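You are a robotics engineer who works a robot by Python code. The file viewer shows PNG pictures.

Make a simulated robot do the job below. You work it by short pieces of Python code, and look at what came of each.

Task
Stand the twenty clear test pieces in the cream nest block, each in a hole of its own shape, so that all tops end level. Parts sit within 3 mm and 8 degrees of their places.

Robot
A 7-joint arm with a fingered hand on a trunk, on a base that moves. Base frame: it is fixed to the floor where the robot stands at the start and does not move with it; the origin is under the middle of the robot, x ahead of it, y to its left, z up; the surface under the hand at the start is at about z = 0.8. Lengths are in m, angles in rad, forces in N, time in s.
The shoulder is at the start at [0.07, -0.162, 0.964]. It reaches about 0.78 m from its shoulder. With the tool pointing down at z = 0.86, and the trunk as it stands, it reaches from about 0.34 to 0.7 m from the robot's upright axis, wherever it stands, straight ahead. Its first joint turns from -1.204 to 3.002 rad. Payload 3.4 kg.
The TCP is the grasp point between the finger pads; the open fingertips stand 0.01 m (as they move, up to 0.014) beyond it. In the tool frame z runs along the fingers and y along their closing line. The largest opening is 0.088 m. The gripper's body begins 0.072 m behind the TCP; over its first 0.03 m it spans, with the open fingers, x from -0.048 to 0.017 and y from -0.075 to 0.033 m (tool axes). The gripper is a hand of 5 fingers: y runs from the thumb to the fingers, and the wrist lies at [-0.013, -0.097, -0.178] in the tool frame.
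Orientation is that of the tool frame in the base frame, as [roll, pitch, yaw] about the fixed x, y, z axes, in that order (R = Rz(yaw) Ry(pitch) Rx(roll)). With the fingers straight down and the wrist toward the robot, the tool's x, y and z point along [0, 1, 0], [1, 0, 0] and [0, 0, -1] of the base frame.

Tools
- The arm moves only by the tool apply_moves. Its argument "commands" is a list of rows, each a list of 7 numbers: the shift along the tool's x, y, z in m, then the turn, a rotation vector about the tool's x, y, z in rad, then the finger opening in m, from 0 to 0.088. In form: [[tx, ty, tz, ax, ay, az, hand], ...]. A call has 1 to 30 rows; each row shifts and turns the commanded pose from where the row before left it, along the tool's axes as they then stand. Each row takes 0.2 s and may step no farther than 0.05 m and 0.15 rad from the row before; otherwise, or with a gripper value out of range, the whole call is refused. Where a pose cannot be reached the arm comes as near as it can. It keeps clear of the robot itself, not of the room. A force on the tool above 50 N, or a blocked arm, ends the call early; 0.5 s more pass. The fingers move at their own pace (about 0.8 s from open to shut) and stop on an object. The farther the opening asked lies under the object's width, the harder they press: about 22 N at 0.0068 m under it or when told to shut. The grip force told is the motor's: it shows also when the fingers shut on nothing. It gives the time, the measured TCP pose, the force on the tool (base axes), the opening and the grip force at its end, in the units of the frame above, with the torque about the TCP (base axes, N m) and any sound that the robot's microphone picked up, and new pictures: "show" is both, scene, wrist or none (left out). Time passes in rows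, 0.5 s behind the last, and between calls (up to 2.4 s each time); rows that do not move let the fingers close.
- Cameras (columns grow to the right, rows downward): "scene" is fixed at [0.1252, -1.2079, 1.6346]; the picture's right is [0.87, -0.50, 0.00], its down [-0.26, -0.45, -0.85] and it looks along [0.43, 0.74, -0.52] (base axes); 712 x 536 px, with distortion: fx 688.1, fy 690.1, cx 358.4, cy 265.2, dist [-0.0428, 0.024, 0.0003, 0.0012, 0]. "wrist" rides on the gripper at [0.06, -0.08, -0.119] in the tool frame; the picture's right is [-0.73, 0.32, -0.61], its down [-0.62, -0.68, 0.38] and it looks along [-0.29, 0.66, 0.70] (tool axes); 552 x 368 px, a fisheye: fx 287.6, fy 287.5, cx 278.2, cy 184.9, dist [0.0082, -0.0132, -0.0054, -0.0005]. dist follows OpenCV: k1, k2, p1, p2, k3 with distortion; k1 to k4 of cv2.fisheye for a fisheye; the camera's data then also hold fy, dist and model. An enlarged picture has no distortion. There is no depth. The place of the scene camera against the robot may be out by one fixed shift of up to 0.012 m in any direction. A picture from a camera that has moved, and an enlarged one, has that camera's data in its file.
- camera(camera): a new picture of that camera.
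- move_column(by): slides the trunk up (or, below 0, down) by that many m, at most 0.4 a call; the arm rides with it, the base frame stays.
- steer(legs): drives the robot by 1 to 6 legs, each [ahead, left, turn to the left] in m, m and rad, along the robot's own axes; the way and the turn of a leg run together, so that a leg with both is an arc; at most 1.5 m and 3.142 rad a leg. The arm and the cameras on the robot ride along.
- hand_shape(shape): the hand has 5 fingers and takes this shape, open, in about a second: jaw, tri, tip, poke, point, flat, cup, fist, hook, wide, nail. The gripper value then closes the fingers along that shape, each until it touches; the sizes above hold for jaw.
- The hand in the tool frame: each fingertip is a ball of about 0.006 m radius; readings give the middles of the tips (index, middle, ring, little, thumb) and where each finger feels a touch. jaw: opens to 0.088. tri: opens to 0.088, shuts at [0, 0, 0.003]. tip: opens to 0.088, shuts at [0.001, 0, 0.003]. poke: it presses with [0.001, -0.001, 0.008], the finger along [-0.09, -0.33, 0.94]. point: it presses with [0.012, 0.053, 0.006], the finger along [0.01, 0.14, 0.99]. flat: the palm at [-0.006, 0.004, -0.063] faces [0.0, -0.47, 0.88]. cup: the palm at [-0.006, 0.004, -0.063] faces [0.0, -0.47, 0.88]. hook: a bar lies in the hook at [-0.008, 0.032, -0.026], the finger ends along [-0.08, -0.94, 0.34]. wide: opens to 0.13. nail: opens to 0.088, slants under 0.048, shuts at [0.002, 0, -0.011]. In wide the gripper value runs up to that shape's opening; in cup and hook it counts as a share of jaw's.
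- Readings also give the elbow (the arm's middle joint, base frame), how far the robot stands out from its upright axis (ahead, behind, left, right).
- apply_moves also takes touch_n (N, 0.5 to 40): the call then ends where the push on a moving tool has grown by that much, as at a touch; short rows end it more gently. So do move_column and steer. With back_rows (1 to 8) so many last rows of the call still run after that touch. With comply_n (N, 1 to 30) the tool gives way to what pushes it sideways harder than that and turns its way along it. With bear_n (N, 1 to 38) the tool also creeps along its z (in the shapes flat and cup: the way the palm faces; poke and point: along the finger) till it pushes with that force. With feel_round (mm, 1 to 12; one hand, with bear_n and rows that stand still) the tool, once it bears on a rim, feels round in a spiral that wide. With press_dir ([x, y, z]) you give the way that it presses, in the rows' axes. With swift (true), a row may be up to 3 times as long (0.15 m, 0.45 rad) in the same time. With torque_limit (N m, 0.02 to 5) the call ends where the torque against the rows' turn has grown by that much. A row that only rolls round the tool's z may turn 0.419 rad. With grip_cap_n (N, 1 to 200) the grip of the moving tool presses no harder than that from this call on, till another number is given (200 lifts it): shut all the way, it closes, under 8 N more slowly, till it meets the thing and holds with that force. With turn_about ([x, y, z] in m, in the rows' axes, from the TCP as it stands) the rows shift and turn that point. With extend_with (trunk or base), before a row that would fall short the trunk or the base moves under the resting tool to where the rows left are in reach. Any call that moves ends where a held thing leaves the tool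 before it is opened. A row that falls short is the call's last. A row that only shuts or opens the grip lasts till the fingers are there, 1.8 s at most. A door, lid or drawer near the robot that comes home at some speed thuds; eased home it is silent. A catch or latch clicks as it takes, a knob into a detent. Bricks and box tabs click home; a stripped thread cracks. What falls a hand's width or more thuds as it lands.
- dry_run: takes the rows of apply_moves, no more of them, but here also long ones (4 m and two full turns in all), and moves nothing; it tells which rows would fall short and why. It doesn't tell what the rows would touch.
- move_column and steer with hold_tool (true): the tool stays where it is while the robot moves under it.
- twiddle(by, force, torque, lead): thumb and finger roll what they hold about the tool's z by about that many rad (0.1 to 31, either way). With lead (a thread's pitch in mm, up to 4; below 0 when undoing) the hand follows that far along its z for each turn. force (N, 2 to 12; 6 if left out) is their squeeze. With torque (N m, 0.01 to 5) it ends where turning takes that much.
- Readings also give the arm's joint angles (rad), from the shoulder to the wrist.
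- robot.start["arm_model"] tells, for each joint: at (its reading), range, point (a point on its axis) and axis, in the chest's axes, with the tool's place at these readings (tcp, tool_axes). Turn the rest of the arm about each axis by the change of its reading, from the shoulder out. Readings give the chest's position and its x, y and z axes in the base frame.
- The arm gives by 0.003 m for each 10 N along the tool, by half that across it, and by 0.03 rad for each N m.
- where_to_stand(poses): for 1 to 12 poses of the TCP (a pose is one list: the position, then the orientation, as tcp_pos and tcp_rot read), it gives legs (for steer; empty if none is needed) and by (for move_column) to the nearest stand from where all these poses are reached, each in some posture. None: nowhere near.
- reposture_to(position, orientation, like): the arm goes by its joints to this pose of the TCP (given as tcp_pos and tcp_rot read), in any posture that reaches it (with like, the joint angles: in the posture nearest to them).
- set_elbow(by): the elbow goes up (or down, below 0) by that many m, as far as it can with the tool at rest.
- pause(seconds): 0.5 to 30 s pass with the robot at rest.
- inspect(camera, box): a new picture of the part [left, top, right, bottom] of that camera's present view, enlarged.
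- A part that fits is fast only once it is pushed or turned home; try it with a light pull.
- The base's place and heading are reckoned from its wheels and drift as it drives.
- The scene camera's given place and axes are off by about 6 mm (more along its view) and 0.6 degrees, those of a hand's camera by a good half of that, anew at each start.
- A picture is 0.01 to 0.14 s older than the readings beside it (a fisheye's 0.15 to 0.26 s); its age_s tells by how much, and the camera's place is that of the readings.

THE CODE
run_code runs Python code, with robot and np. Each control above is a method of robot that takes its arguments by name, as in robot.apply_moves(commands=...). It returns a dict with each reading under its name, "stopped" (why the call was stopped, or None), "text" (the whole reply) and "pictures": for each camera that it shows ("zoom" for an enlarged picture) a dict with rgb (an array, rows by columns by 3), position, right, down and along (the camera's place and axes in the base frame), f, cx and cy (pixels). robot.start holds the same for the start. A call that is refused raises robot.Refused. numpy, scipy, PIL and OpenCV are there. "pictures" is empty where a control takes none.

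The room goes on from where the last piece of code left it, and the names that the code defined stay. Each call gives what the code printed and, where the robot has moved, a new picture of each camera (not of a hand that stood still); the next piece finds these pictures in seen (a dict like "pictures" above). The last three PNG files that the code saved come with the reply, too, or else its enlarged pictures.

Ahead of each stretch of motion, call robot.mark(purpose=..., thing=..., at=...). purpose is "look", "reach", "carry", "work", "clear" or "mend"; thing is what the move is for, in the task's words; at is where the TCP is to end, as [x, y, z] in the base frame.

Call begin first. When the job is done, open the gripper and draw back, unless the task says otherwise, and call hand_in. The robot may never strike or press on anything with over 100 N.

Request:
begin()

```text
The code runs in /workdir/runs/start0.
clock: 0.0
tcp_pos: [0.5235, -0.1639, 1.1277]
tcp_rot: [3.142, -0.002, 1.57]
contact_force: [0.4, 0.5, 0.3]
moment: [0.0, 0.01, -0.01]
opening: 0.0874
grasp_force: 0.1
shape: jaw
fingertips: [[0.0044, 0.0489, 0.001], [-0.0092, 0.0496, 0.0035], [-0.0232, 0.0503, 0.0], [-0.036, 0.0481, -0.0164], [0.0003, -0.0504, 0.0013]]
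joint angles: [2.597, 0.55, -2.061, 1.271, -1.175, 1.41, -2.534]
elbow: [0.2229, -0.3032, 1.1946]
trunk travel left (down, up): [-0.45, 0.49]
robot x, y, heading: [-0.0018, 0.003, 0.0]
stands out: [0.587, 0.261, 0.261, 0.379]
chest position: [0.0007, -0.0006, 0.9638]
chest axes: [[1.0, 0.0, -0.0006], [0.0, 1.0, 0.0016], [0.0006, -0.0016, 1.0]]
at 0 s; pictures: scene, wrist
```

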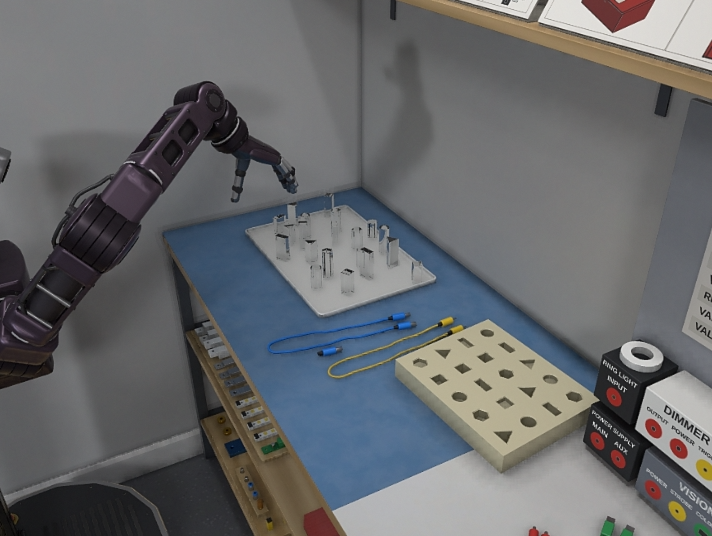

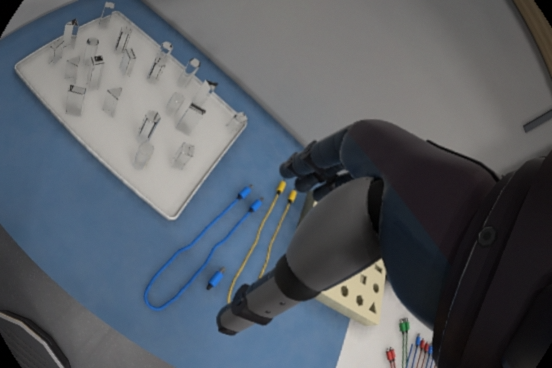

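```python
import numpy as np, cv2, json, pickle
from PIL import Image
print(robot.start.keys())
for k,v in robot.start.items():
    if k not in ('pictures','text'): print(k,v)
for c,p in robot.start['pictures'].items():
    print(c,{k:(v if k!='rgb' else v.shape) for k,v in p.items()})
z1=robot.inspect(camera='scene',box=[235,180,445,330])
z2=robot.inspect(camera='scene',box=[385,310,605,480])
for z in (z1,z2):
    p=z['pictures']['zoom']; print({k:(v if k!='rgb' else v.shape) for k,v in p.items()})
print(z1['text'])
```

```text
dict_keys(['stopped', 'text', 'clock', 'tcp_pos', 'tcp_rot', 'contact_force', 'moment', 'opening', 'grasp_force', 'shape', 'fingertips', 'joint angles', 'elbow', 'trunk travel left (down, up)', 'robot x, y, heading', 'stands out', 'chest position', 'chest axes', 'pictures', 'arm_model'])
stopped None
clock 0.0
tcp_pos [0.5235, -0.1639, 1.1277]
tcp_rot [3.142, -0.002, 1.57]
contact_force [0.4, 0.5, 0.3]
moment [0.0, 0.01, -0.01]
opening 0.0874
grasp_force 0.1
shape jaw
fingertips [[0.0044, 0.0489, 0.001], [-0.0092, 0.0496, 0.0035], [-0.0232, 0.0503, 0.0], [-0.036, 0.0481, -0.0164], [0.0003, -0.0504, 0.0013]]
joint angles [2.597, 0.55, -2.061, 1.271, -1.175, 1.41, -2.534]
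elbow [0.2229, -0.3032, 1.1946]
trunk travel left (down, up) [-0.45, 0.49]
robot x, y, heading [-0.0018, 0.003, 0.0]
stands out [0.587, 0.261, 0.261, 0.379]
chest position [0.0007, -0.0006, 0.9638]
chest axes [[1.0, 0.0, -0.0006], [0.0, 1.0, 0.0016], [0.0006, -0.0016, 1.0]]
arm_model {'at': [2.59775, 0.5503, -2.06176, 1.2706, -1.17426, 1.41005, -2.53404], 'range': [[-1.15192, 2.96706], [-0.40143, 2.56563], [-2.56563, 2.56563], [0.03491, 2.51327], [-2.86234, 2.86234], [-1.41372, 1.41372], [-3.00197, 3.00197]], 'point': [[0.0694, -0.0936, 0.0002], [0.0694, -0.1602, 0.0003], [0.1102, -0.2085, 0.068], [0.2238, -0.2999, 0.2303], [0.2925, -0.2733, 0.2789], [0.4245, -0.1732, 0.3427], [0.4576, -0.1733, 0.2988]], 'axis': [[0.0, -1.0, 0.0016], [0.856, -0.0008, -0.5169], [0.4406, -0.5218, 0.7305], [-0.6275, 0.4029, 0.6663], [0.7435, 0.5641, 0.3592], [-0.4555, 0.8204, -0.3455], [0.6022, -0.0018, -0.7983]], 'slides': [False, False, False, False, False, False, False], 'tcp': [0.5215, -0.161, 0.1649], 'tool_axes': [[0.0002, 1.0, -0.002], [1.0, -0.0002, 0.0005], [0.0005, -0.002, -1.0]]}
scene {'position': array([ 0.1252, -1.2079,  1.6346]), 'right': array([ 0.8651, -0.5017,  0.    ]), 'down': array([-0.2614, -0.4508, -0.8535]), 'along': array([ 0.4282,  0.7383, -0.5212]), 'f': 688.1, 'cx': 358.4, 'cy': 265.2, 'fy': 690.1, 'dist': array([-0.0428,  0.024 ,  0.0003,  0.0012,  0.    ]), 'model': 'radial', 'age_s': 0.048, 'rgb': (536, 712, 3)}
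wrist {'position': array([ 0.4436, -0.1031,  1.2456]), 'right': array([ 0.3238, -0.7254,  0.6074]), 'down': array([-0.6818, -0.624 , -0.3818]), 'along': array([ 0.656 , -0.2905, -0.6966]), 'f': 287.6, 'cx': 278.2, 'cy': 184.9, 'fy': 287.5, 'dist': array([ 0.0082, -0.0132, -0.0054, -0.0005]), 'model': 'fisheye', 'age_s': 0.217, 'rgb': (368, 552, 3)}
{'position': array([ 0.1252, -1.2079,  1.6346]), 'right': array([ 0.8651, -0.5017,  0.    ]), 'down': array([-0.2614, -0.4508, -0.8535]), 'along': array([ 0.4282,  0.7383, -0.5212]), 'f': 2327.6, 'cx': 418.6, 'cy': 304.0, 'age_s': 0.048, 'rgb': (539, 712, 3)}
{'position': array([ 0.1252, -1.2079,  1.6346]), 'right': array([ 0.8651, -0.5017,  0.    ]), 'down': array([-0.2614, -0.4508, -0.8535]), 'along': array([ 0.4282,  0.7383, -0.5212]), 'f': 2166.9, 'cx': -76.8, 'cy': -140.8, 'age_s': 0.048, 'rgb': (539, 712, 3)}
3.38 times; it has an f, cx and cy of its own
at 0 s; pictures: 002_zoom.png, 003_zoom.png
```

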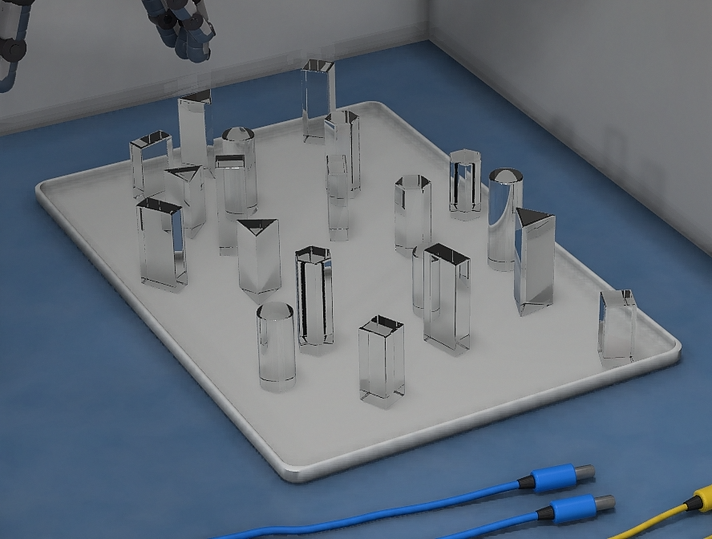

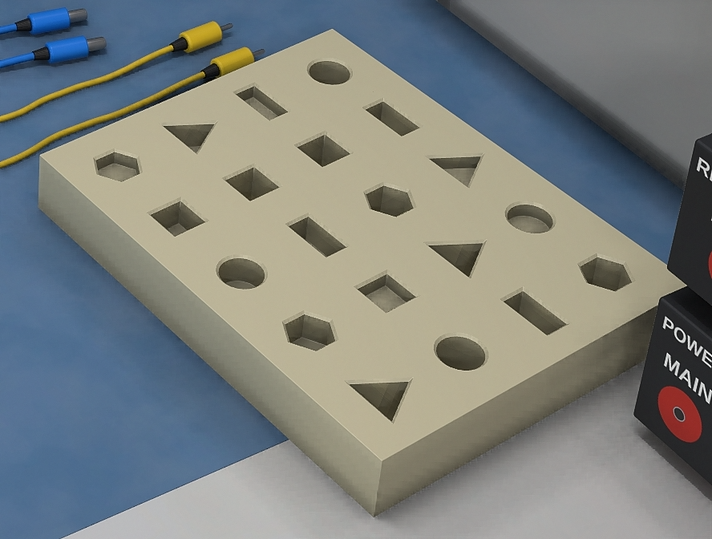

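```python
import os
print(os.getcwd(), os.listdir('.'))
Z={}
def zoom(name,box,cam='scene'):
    z=robot.inspect(camera=cam,box=box)['pictures']['zoom']; Z[name]=z; return z
def save(img,name,s=1):
    im=Image.fromarray(np.asarray(img).astype(np.uint8))
    if s!=1: im=im.resize((int(im.width*s),int(im.height*s)),Image.BICUBIC)
    im.save(name)
zoom('t1',[262,185,362,260]); zoom('t2',[322,205,432,287]); zoom('t3',[275,230,385,312])
for n in ('t1','t2','t3'):
    print(Z[n]['f'],Z[n]['rgb'].shape); save(Z[n]['rgb'],n+'.png',2)
```

```text
/workdir/runs/start0 ['now.json', '.link', '.new', '.mark', '.shown', 'printed.txt', 'pics']
4885.7 (539, 712, 3)
4452.2 (539, 712, 3)
4448.9 (539, 712, 3)
at 0 s; pictures: t1.png, t2.png, t3.png
```

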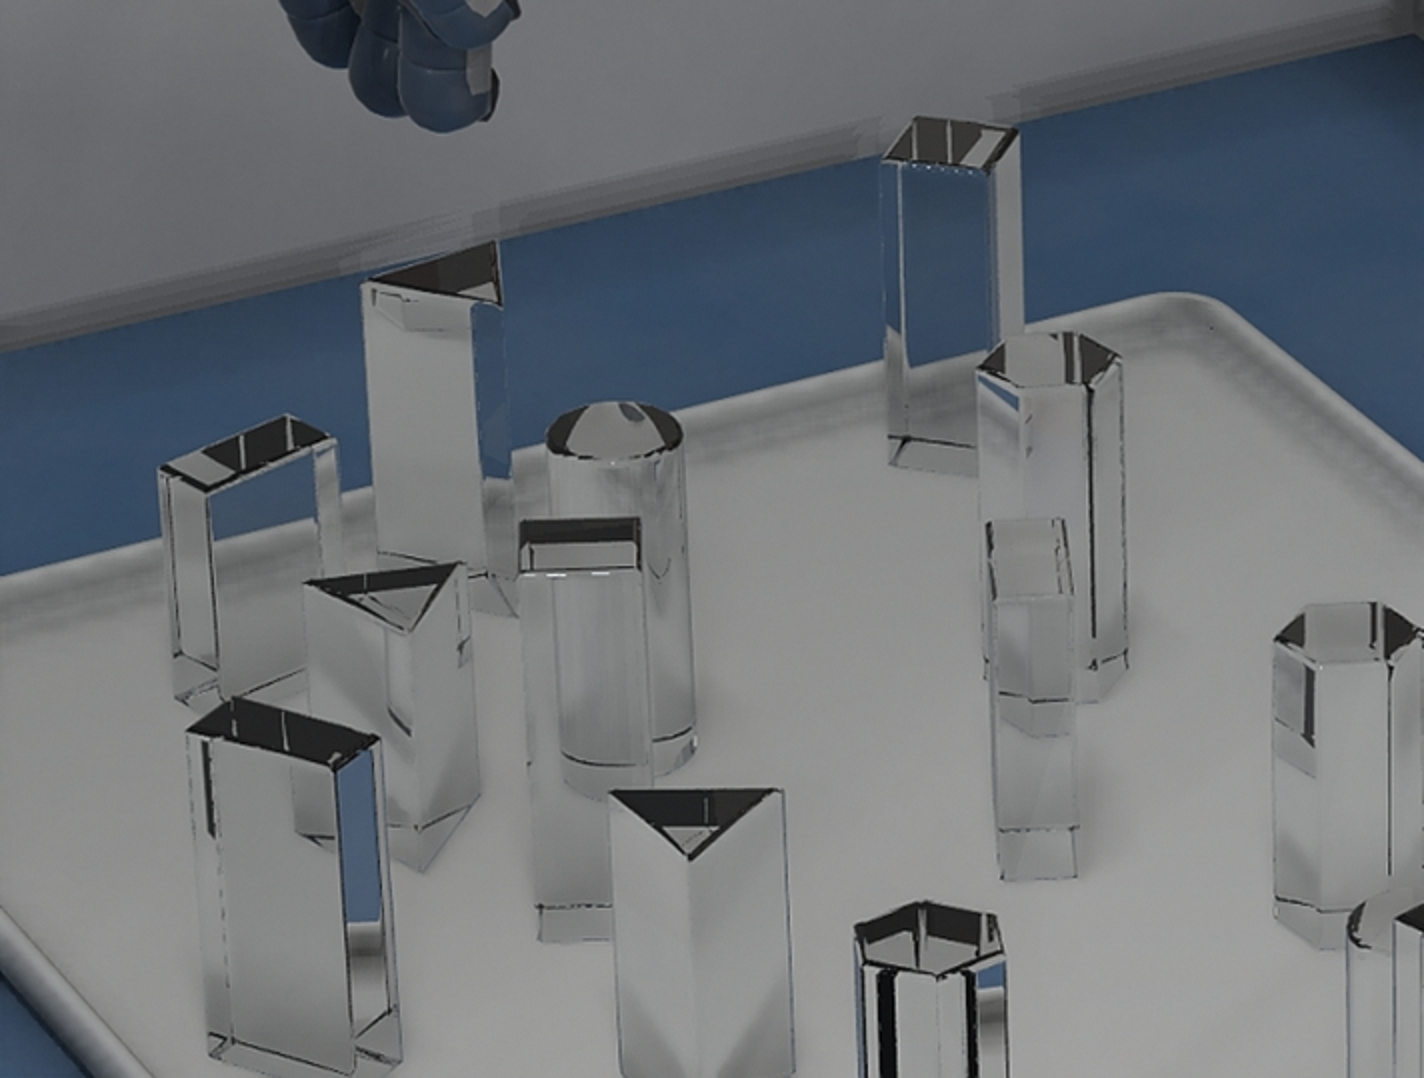

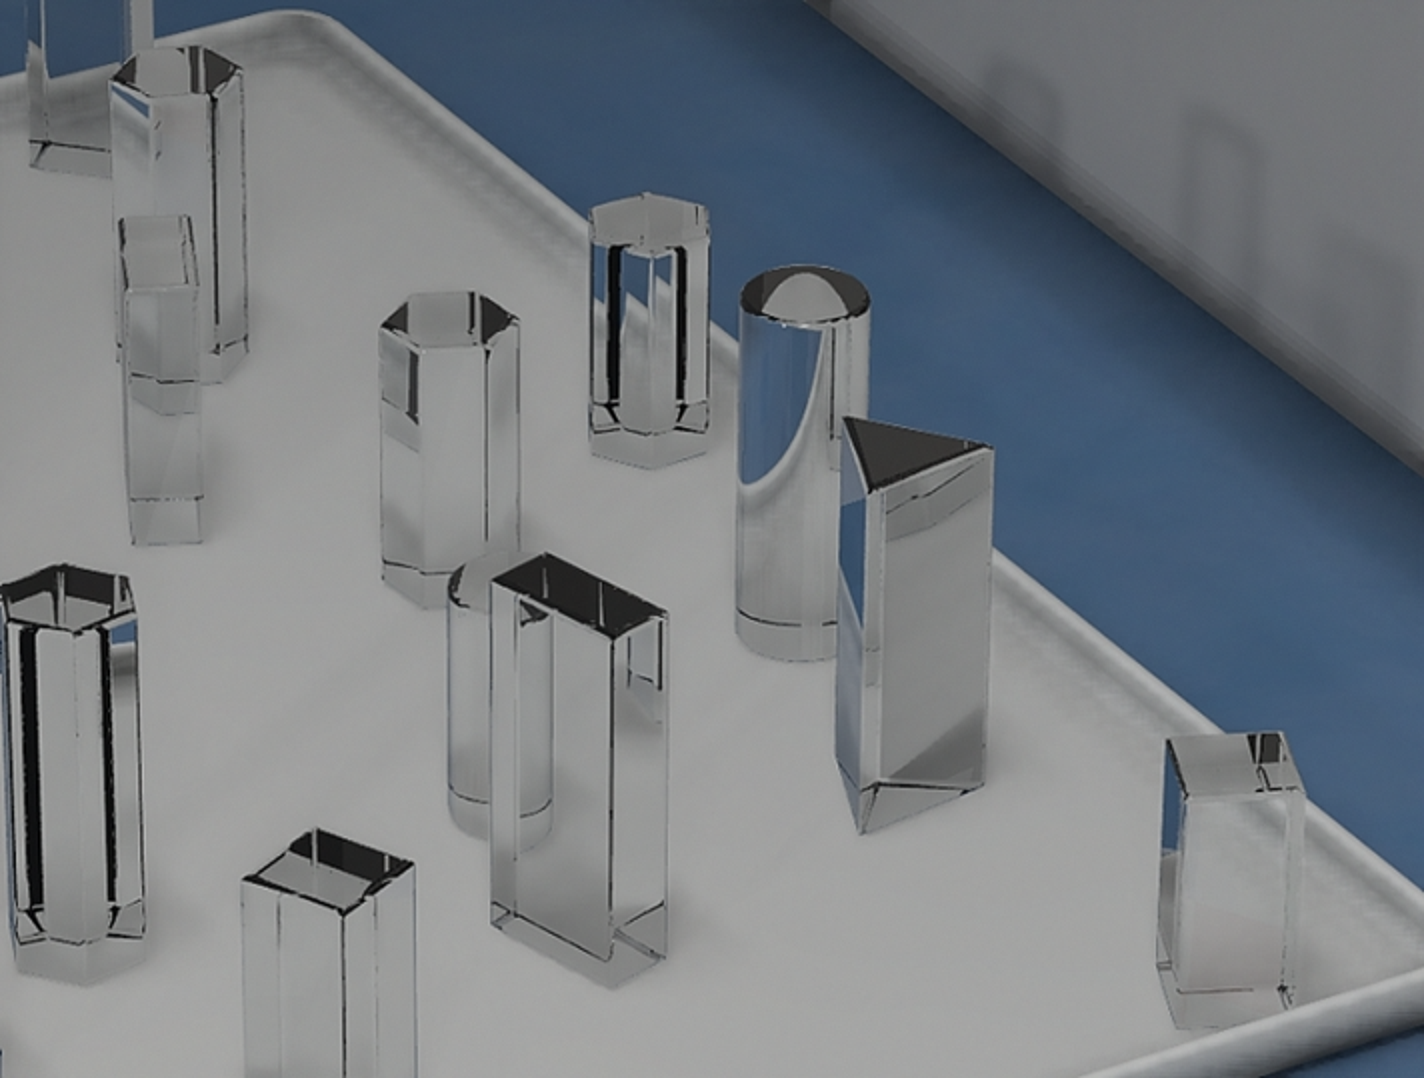

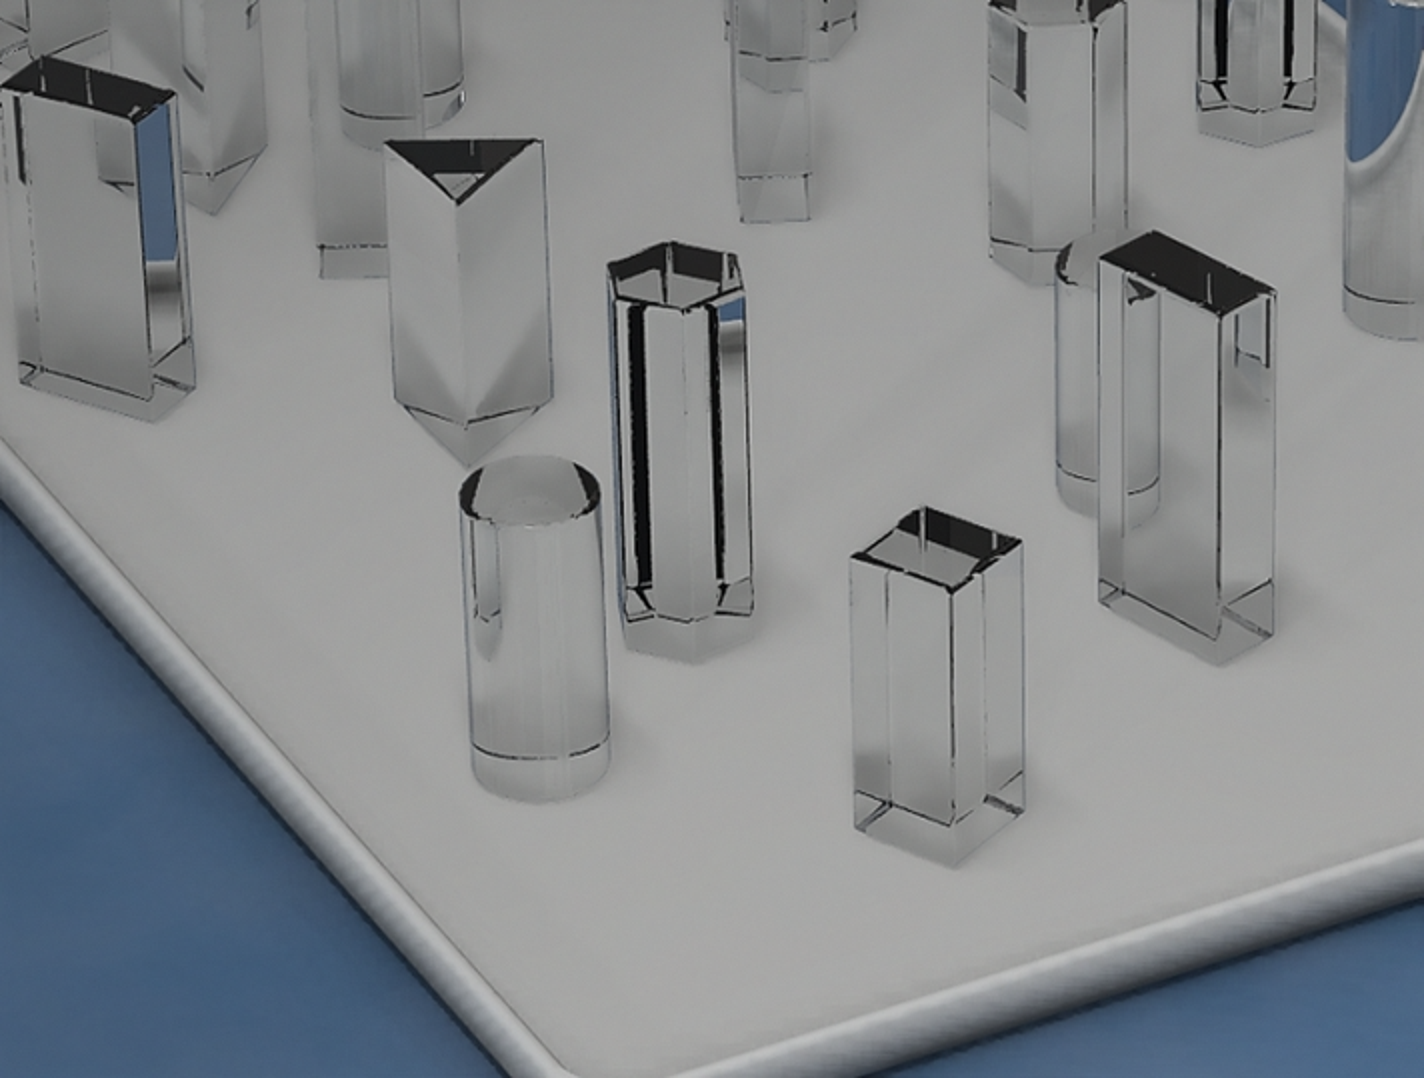

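```python
zoom('w0',[10,0,260,230],'wrist')
zoom('w1',[35,0,150,125],'wrist'); zoom('w2',[120,30,255,180],'wrist')
for n in ('w0','w1','w2'):
    print({k:(v if k!='rgb' else v.shape) for k,v in Z[n].items()}); save(Z[n]['rgb'],n+'.png',2)
```

```text
{'position': array([ 0.4436, -0.1031,  1.2456]), 'right': array([ 0.3238, -0.7254,  0.6074]), 'down': array([-0.6818, -0.624 , -0.3818]), 'along': array([ 0.656 , -0.2905, -0.6966]), 'f': 232.1, 'cx': 497.6, 'cy': 497.6, 'age_s': 0.217, 'rgb': (552, 552, 3)}
{'position': array([ 0.4436, -0.1031,  1.2456]), 'right': array([ 0.3238, -0.7254,  0.6074]), 'down': array([-0.6818, -0.624 , -0.3818]), 'along': array([ 0.656 , -0.2905, -0.6966]), 'f': 545.6, 'cx': 816.3, 'cy': 648.1, 'age_s': 0.217, 'rgb': (552, 552, 3)}
{'position': array([ 0.4436, -0.1031,  1.2456]), 'right': array([ 0.3238, -0.7254,  0.6074]), 'down': array([-0.6818, -0.624 , -0.3818]), 'along': array([ 0.656 , -0.2905, -0.6966]), 'f': 833.3, 'cx': 598.6, 'cy': 566.2, 'age_s': 0.217, 'rgb': (552, 552, 3)}
at 0 s; pictures: w0.png, w1.png, w2.png
```

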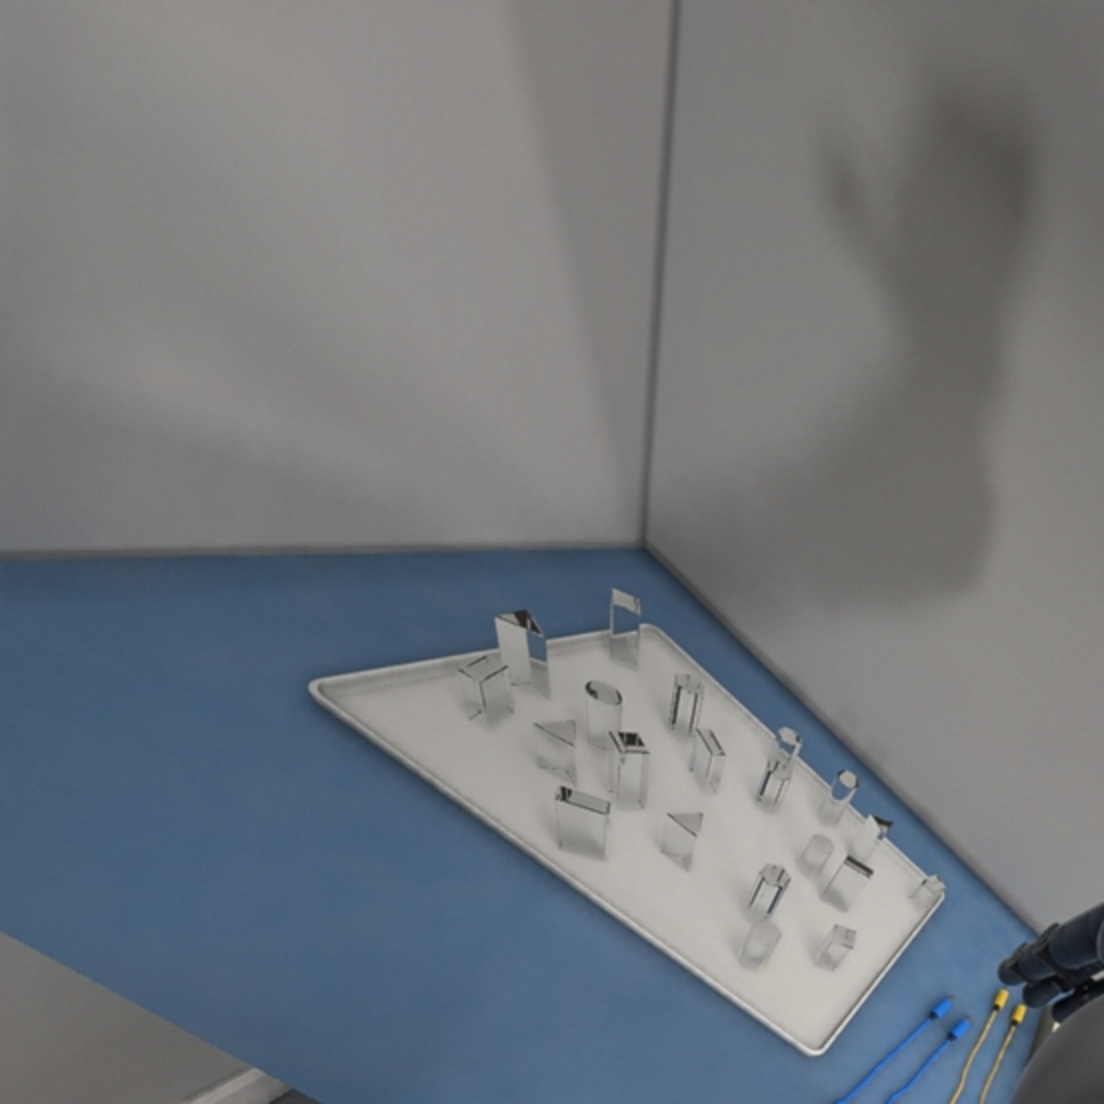

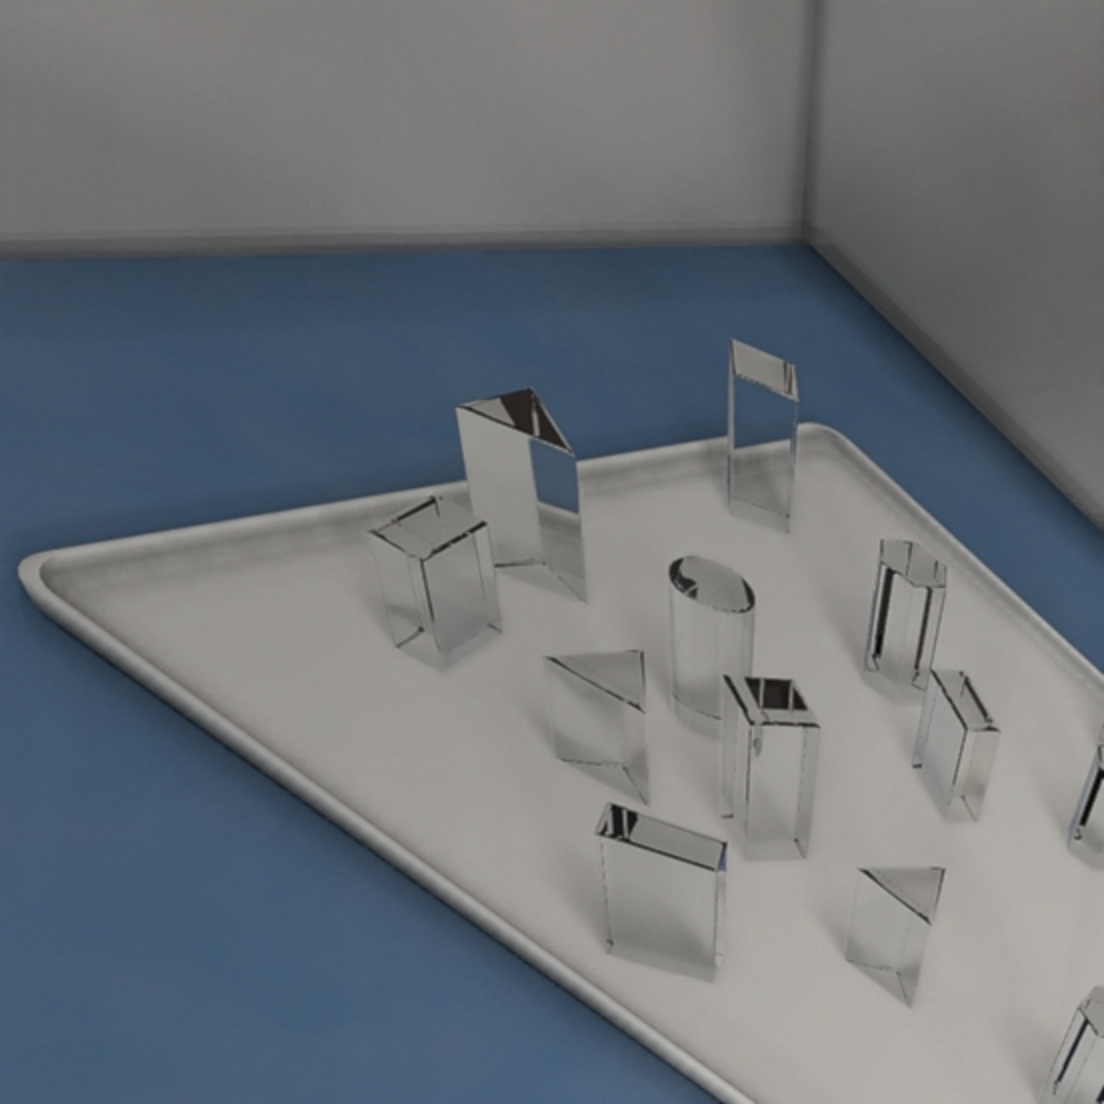

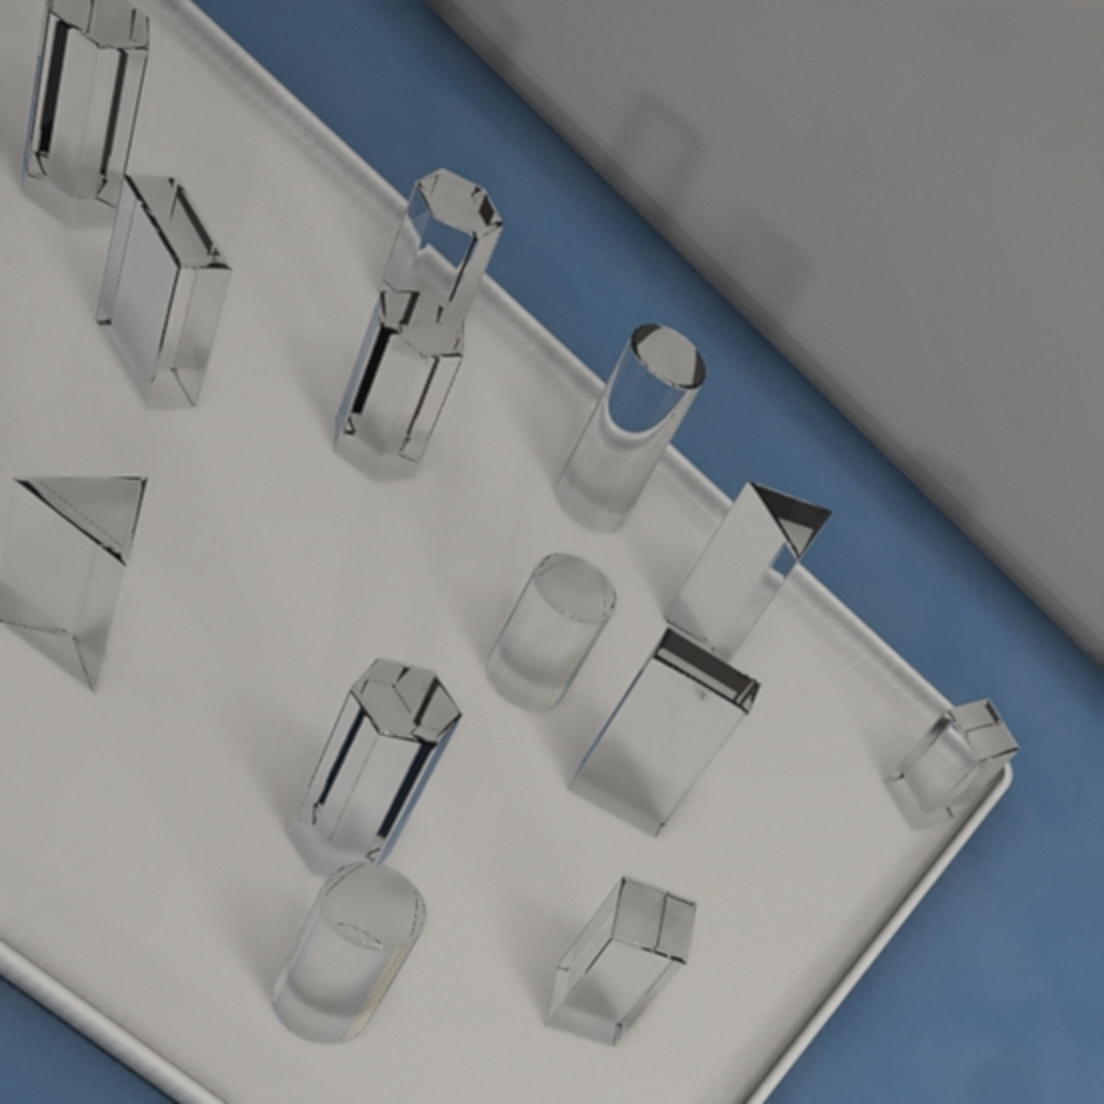

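```python
zoom('b1',[392,316,512,406]); zoom('b2',[478,335,598,425]); zoom('b3',[440,380,560,472])
for n in ('b1','b2','b3'):
    print(Z[n]['f'],Z[n]['rgb'].shape); save(Z[n]['rgb'],n+'.png',2)
```

```text
4069.8 (539, 712, 3)
4044.7 (539, 712, 3)
3993.9 (539, 712, 3)
at 0 s; pictures: b1.png, b2.png, b3.png
```

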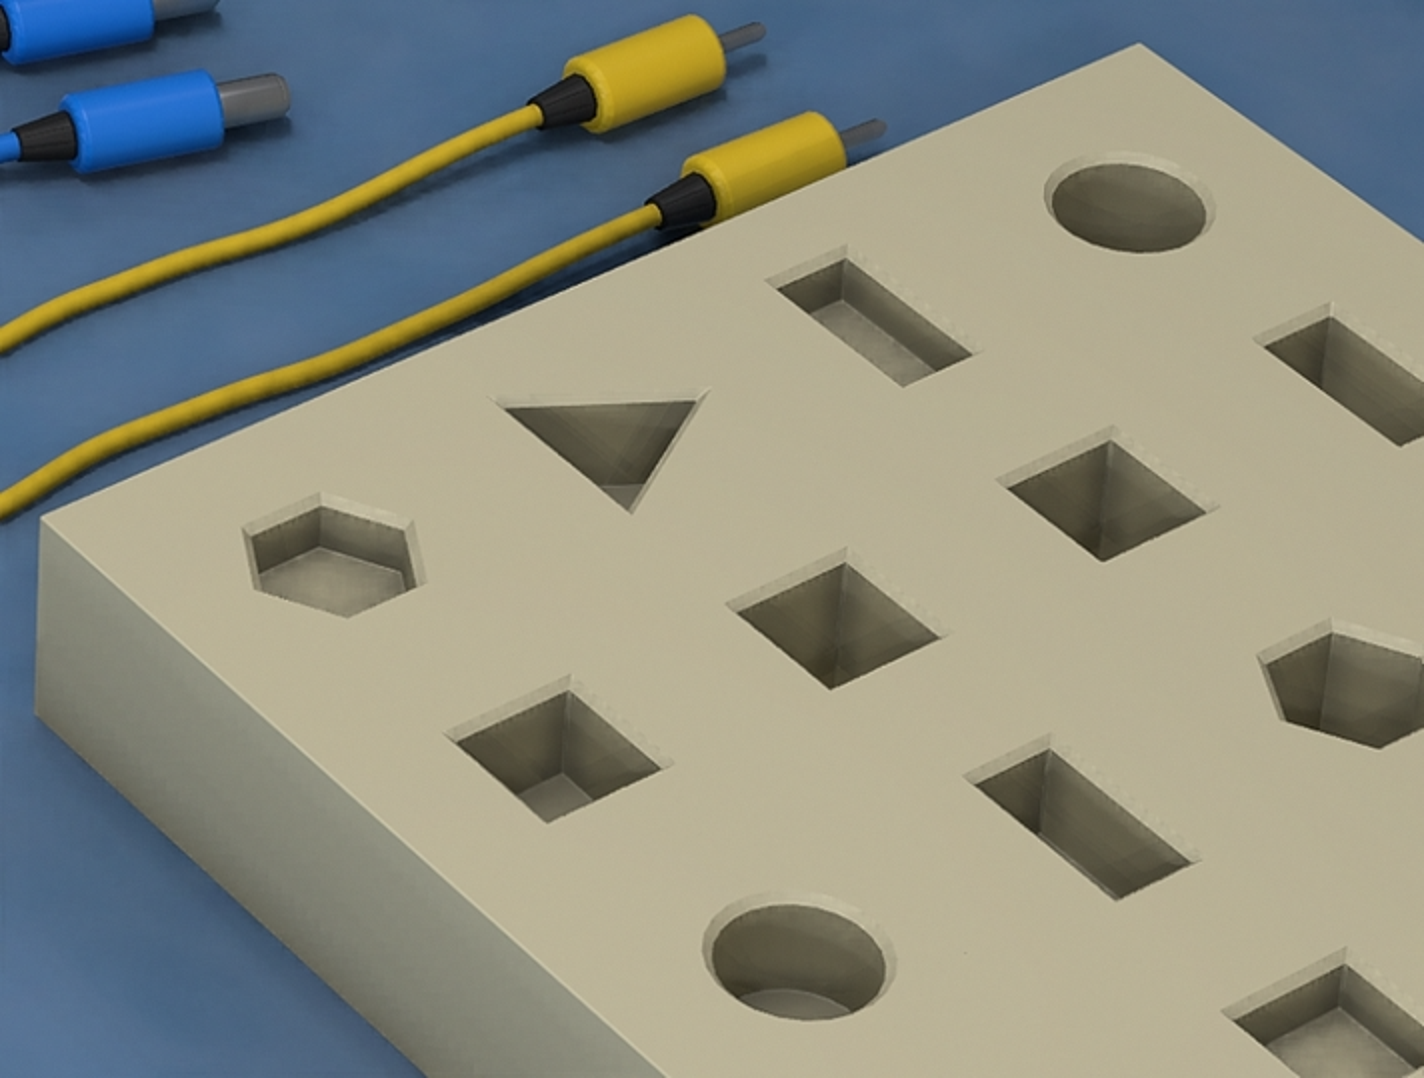

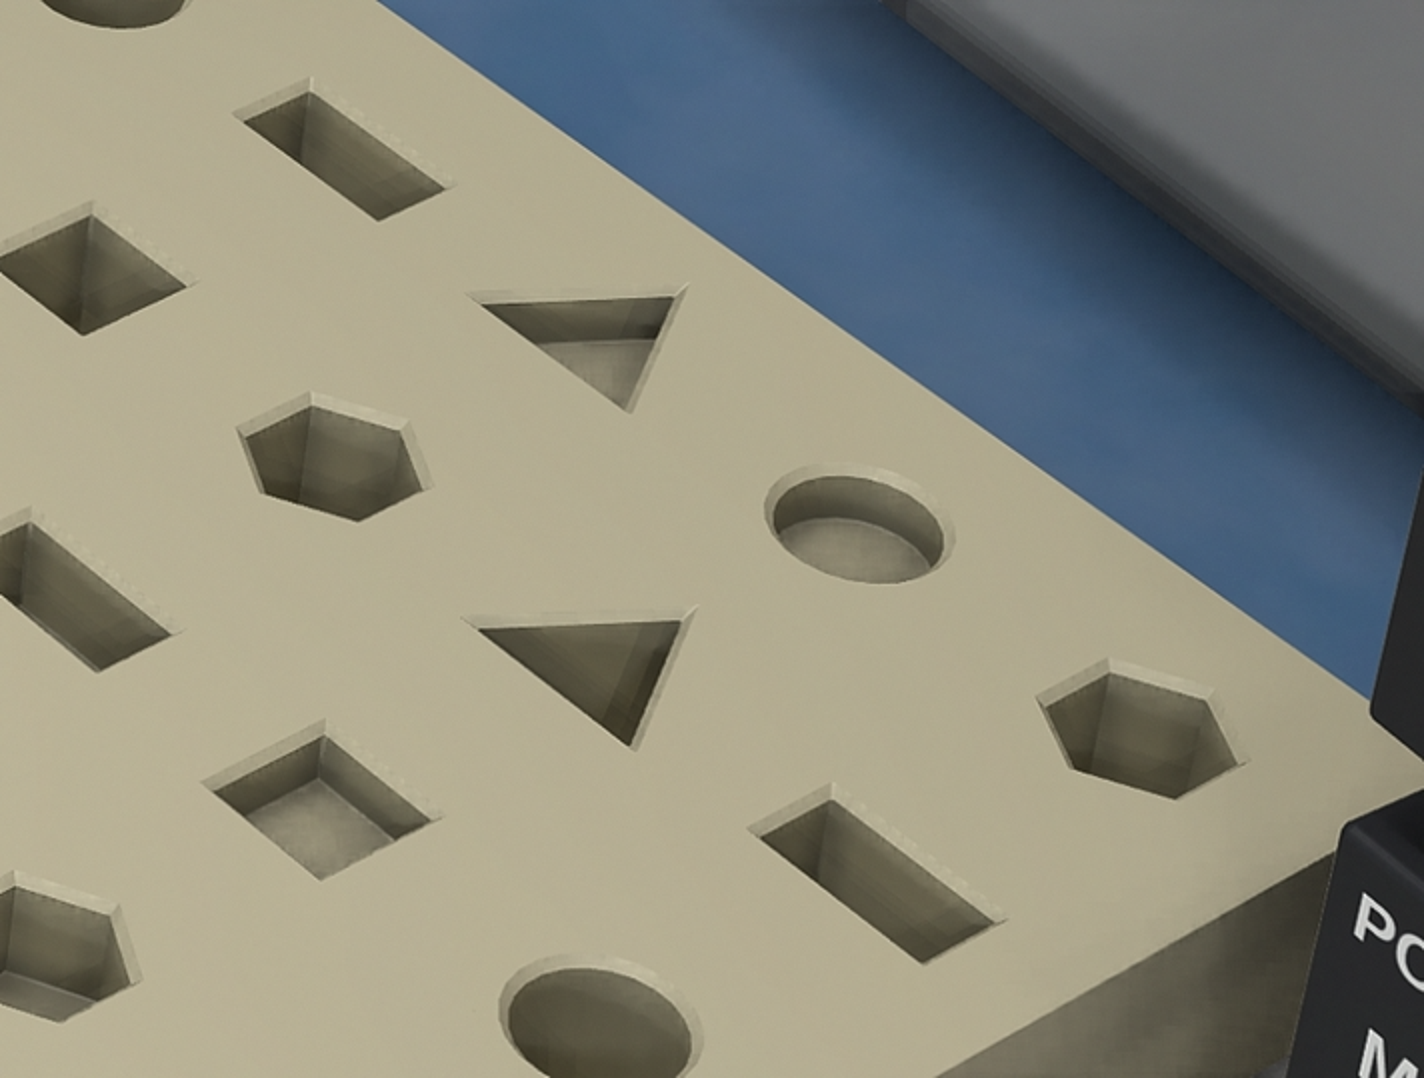

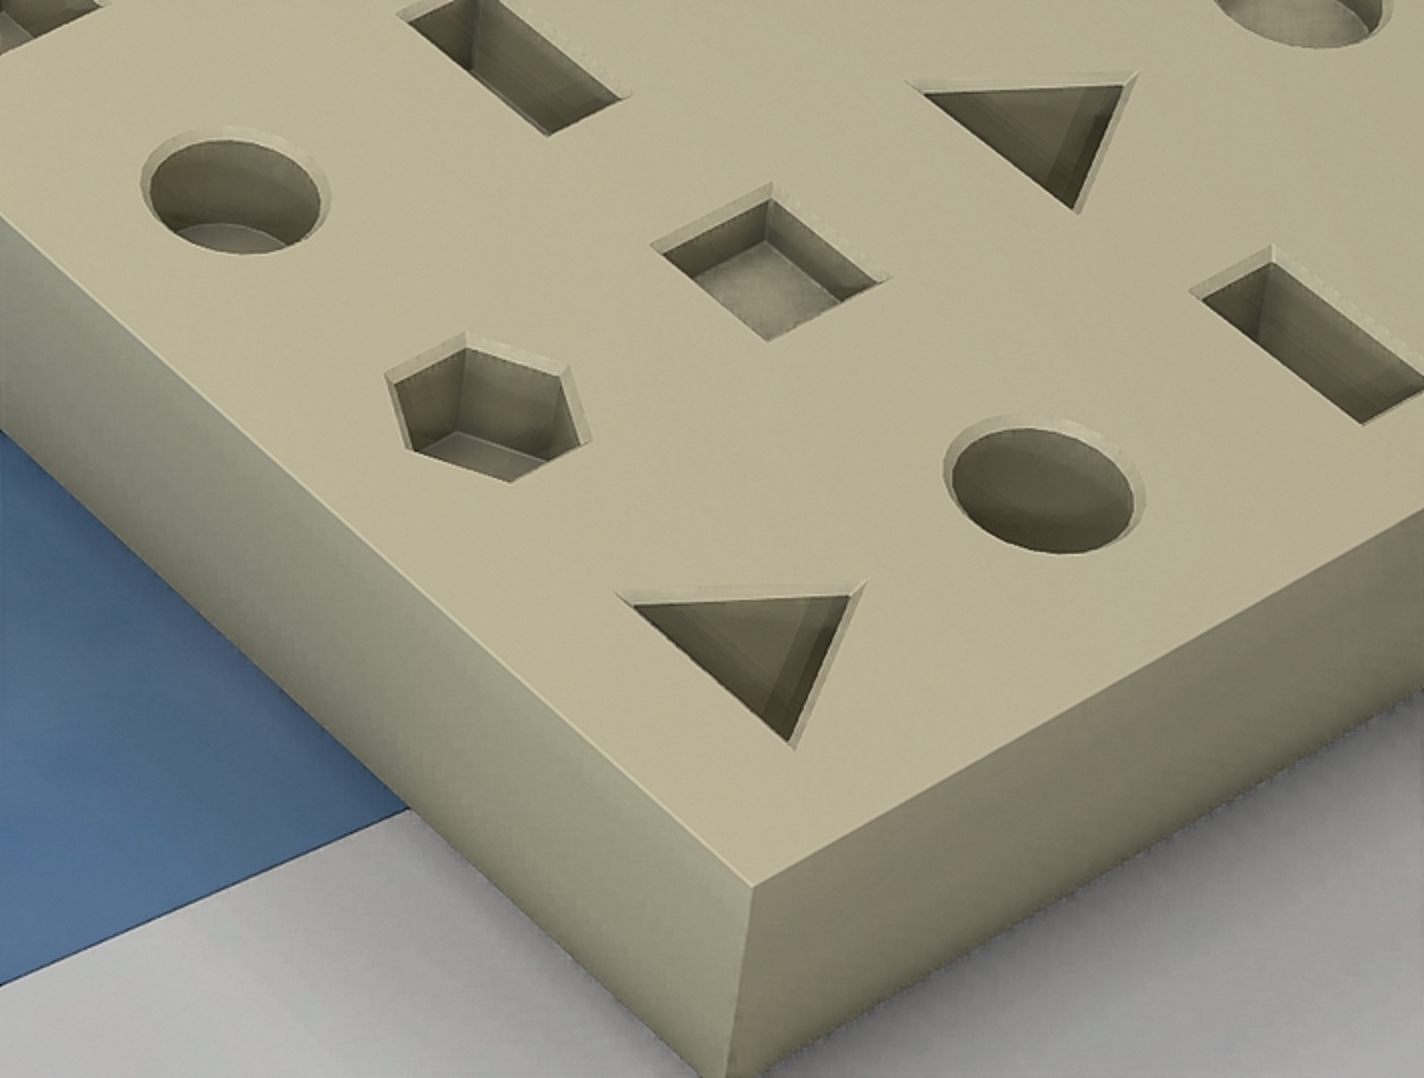

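```python
from scipy.spatial.transform import Rotation as Rot
from scipy.optimize import least_squares
np.set_printoptions(precision=4,suppress=True,linewidth=160)
def camR(p):
    M=np.array([p['right'],p['down'],p['along']]).T
    U,_,Vt=np.linalg.svd(M); return U@Vt
def ray(p,u,v):
    d=camR(p)@np.array([(u-p['cx'])/p['f'],(v-p['cy'])/p['f'],1.]); return np.array(p['position']),d/np.linalg.norm(d)
def h2(U,V,s=2): return (U+.5)/s-.5,(V+.5)/s-.5
def onz(p,u,v,z):
    o,d=ray(p,u,v); return o+d*(z-o[2])/d[2]
def tri(rays):
    A=np.zeros((3,3));b=np.zeros(3)
    for o,d in rays:
        P=np.eye(3)-np.outer(d,d);A+=P;b+=P@o
    X=np.linalg.solve(A,b); return X,[np.linalg.norm(np.cross(X-o,d)) for o,d in rays]
pairs={'T1a':(('t1',362,285),('w1',457,407)),'T1b':(('t1',498,241),('w1',531,388)),'T1c':(('t1',503,305),('w1',575,456)),
'R2a':(('t1',187,731),('w1',595,833)),'R2c':(('t1',381,738),('w1',727,843)),
'T3a':(('t1',609,791),('w1',859,869)),'T3b':(('t1',783,789),('w1',945,868)),'T3c':(('t1',690,860),('w1',932,924)),'T3bot':(('t3',468,468),('w1',911,1005)),
'T4a':(('t2',844,416),('w2',751,482)),'T4b':(('t2',993,447),('w2',831,512)),'T4c':(('t2',870,492),('w2',798,558)),
'S4a':(('t3',850,556),('w2',611,938)),'S4b':(('t3',925,506),('w2',624,878)),'S4c':(('t3',1022,541),('w2',696,903)),'S4d':(('t3',952,591),('w2',686,962)),'S4bot':(('t3',955,868),('w2',615,1044))}
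for k,obs in pairs.items():
    X,e=tri([ray(Z[n],*h2(u,v)) for n,u,v in obs]); print(k,X,np.round(e,4))
for nm,(n,u,v) in dict(A=('b1',42,517),B=('b1',1138,43),D=('b3',752,886)).items():
    print(nm,[onz(Z[n],*h2(u,v),z) for z in (0.84,0.85)])
print(onz(Z['b1'],*h2(35,712),0.8))
```

```text
T1a [0.7828 0.2937 0.8302] [0.0042 0.0042]
T1b [0.811  0.2941 0.8326] [0.0044 0.0044]
T1c [0.7977 0.2646 0.8349] [0.004 0.004]
R2a [0.6778 0.1422 0.8348] [0.0011 0.0011]
R2c [0.7043 0.1204 0.8371] [0.0018 0.0018]
T3a [0.7345 0.0949 0.8313] [0.0024 0.0024]
T3b [0.7595 0.0791 0.8328] [0.0029 0.0029]
T3c [0.7342 0.064  0.8333] [0.0023 0.0023]
T3bot [0.7341 0.0641 0.7771] [0.0024 0.0024]
T4a [ 0.8926 -0.0237  0.8575] [0.0049 0.0049]
T4b [ 0.9095 -0.0468  0.8574] [0.0047 0.0047]
T4c [ 0.8813 -0.05    0.8573] [0.0045 0.0045]
S4a [ 0.733  -0.0853  0.839 ] [0.0021 0.0021]
S4b [ 0.7524 -0.0769  0.8386] [0.0023 0.0023]
S4c [ 0.7606 -0.0963  0.8398] [0.0026 0.0026]
S4d [ 0.7419 -0.1049  0.84  ] [0.0022 0.0022]
S4bot [ 0.7421 -0.1049  0.7838] [0.0021 0.0021]
A [array([ 0.6726, -0.3981,  0.84  ]), array([ 0.6657, -0.4083,  0.85  ])]
B [array([ 0.8969, -0.3854,  0.84  ]), array([ 0.8872, -0.3958,  0.85  ])]
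D [array([ 0.69  , -0.6763,  0.84  ]), array([ 0.6829, -0.683 ,  0.85  ])]
[ 0.6734 -0.3969  0.8   ]
at 0 s; pictures: none, as the robot has not moved
```

```python
import time
print(os.cpu_count())
zoom('e1',[0,200,400,536]); zoom('e2',[420,0,712,260]); zoom('e3',[512,320,712,536])
for n in ('e1','e2','e3'): save(Z[n]['rgb'],n+'.png',1.6)
S0=robot.start['pictures']['scene']; W0=robot.start['pictures']['wrist']
def ray_full(p,u,v):
    K=np.array([[p['f'],0,p['cx']],[0,p['fy'],p['cy']],[0,0,1.]])
    if p['model']=='fisheye': xy=cv2.fisheye.undistortPoints(np.array([[[u,v]]],float),K,np.array(p['dist'],float)).ravel()
    else: xy=cv2.undistortPoints(np.array([[[u,v]]],float),K,np.array(p['dist'],float)).ravel()
    d=camR(p)@np.array([xy[0],xy[1],1.]); return np.array(p['position']),d/np.linalg.norm(d)
for nm,(u,v) in dict(fl=(163,233),fr=(345,535),corner=(361,187),back=(595,367)).items():
    o,d=ray_full(S0,u,v); print(nm,o+d*(0.78-o[2])/d[2])
```

```text
2
fl [0.4692 0.3952 0.78  ]
fr [ 0.4327 -0.6384  0.78  ]
corner [1.0537 0.378  0.78  ]
back [ 1.0333 -0.5503  0.78  ]
at 0 s; pictures: e1.png, e2.png, e3.png
```

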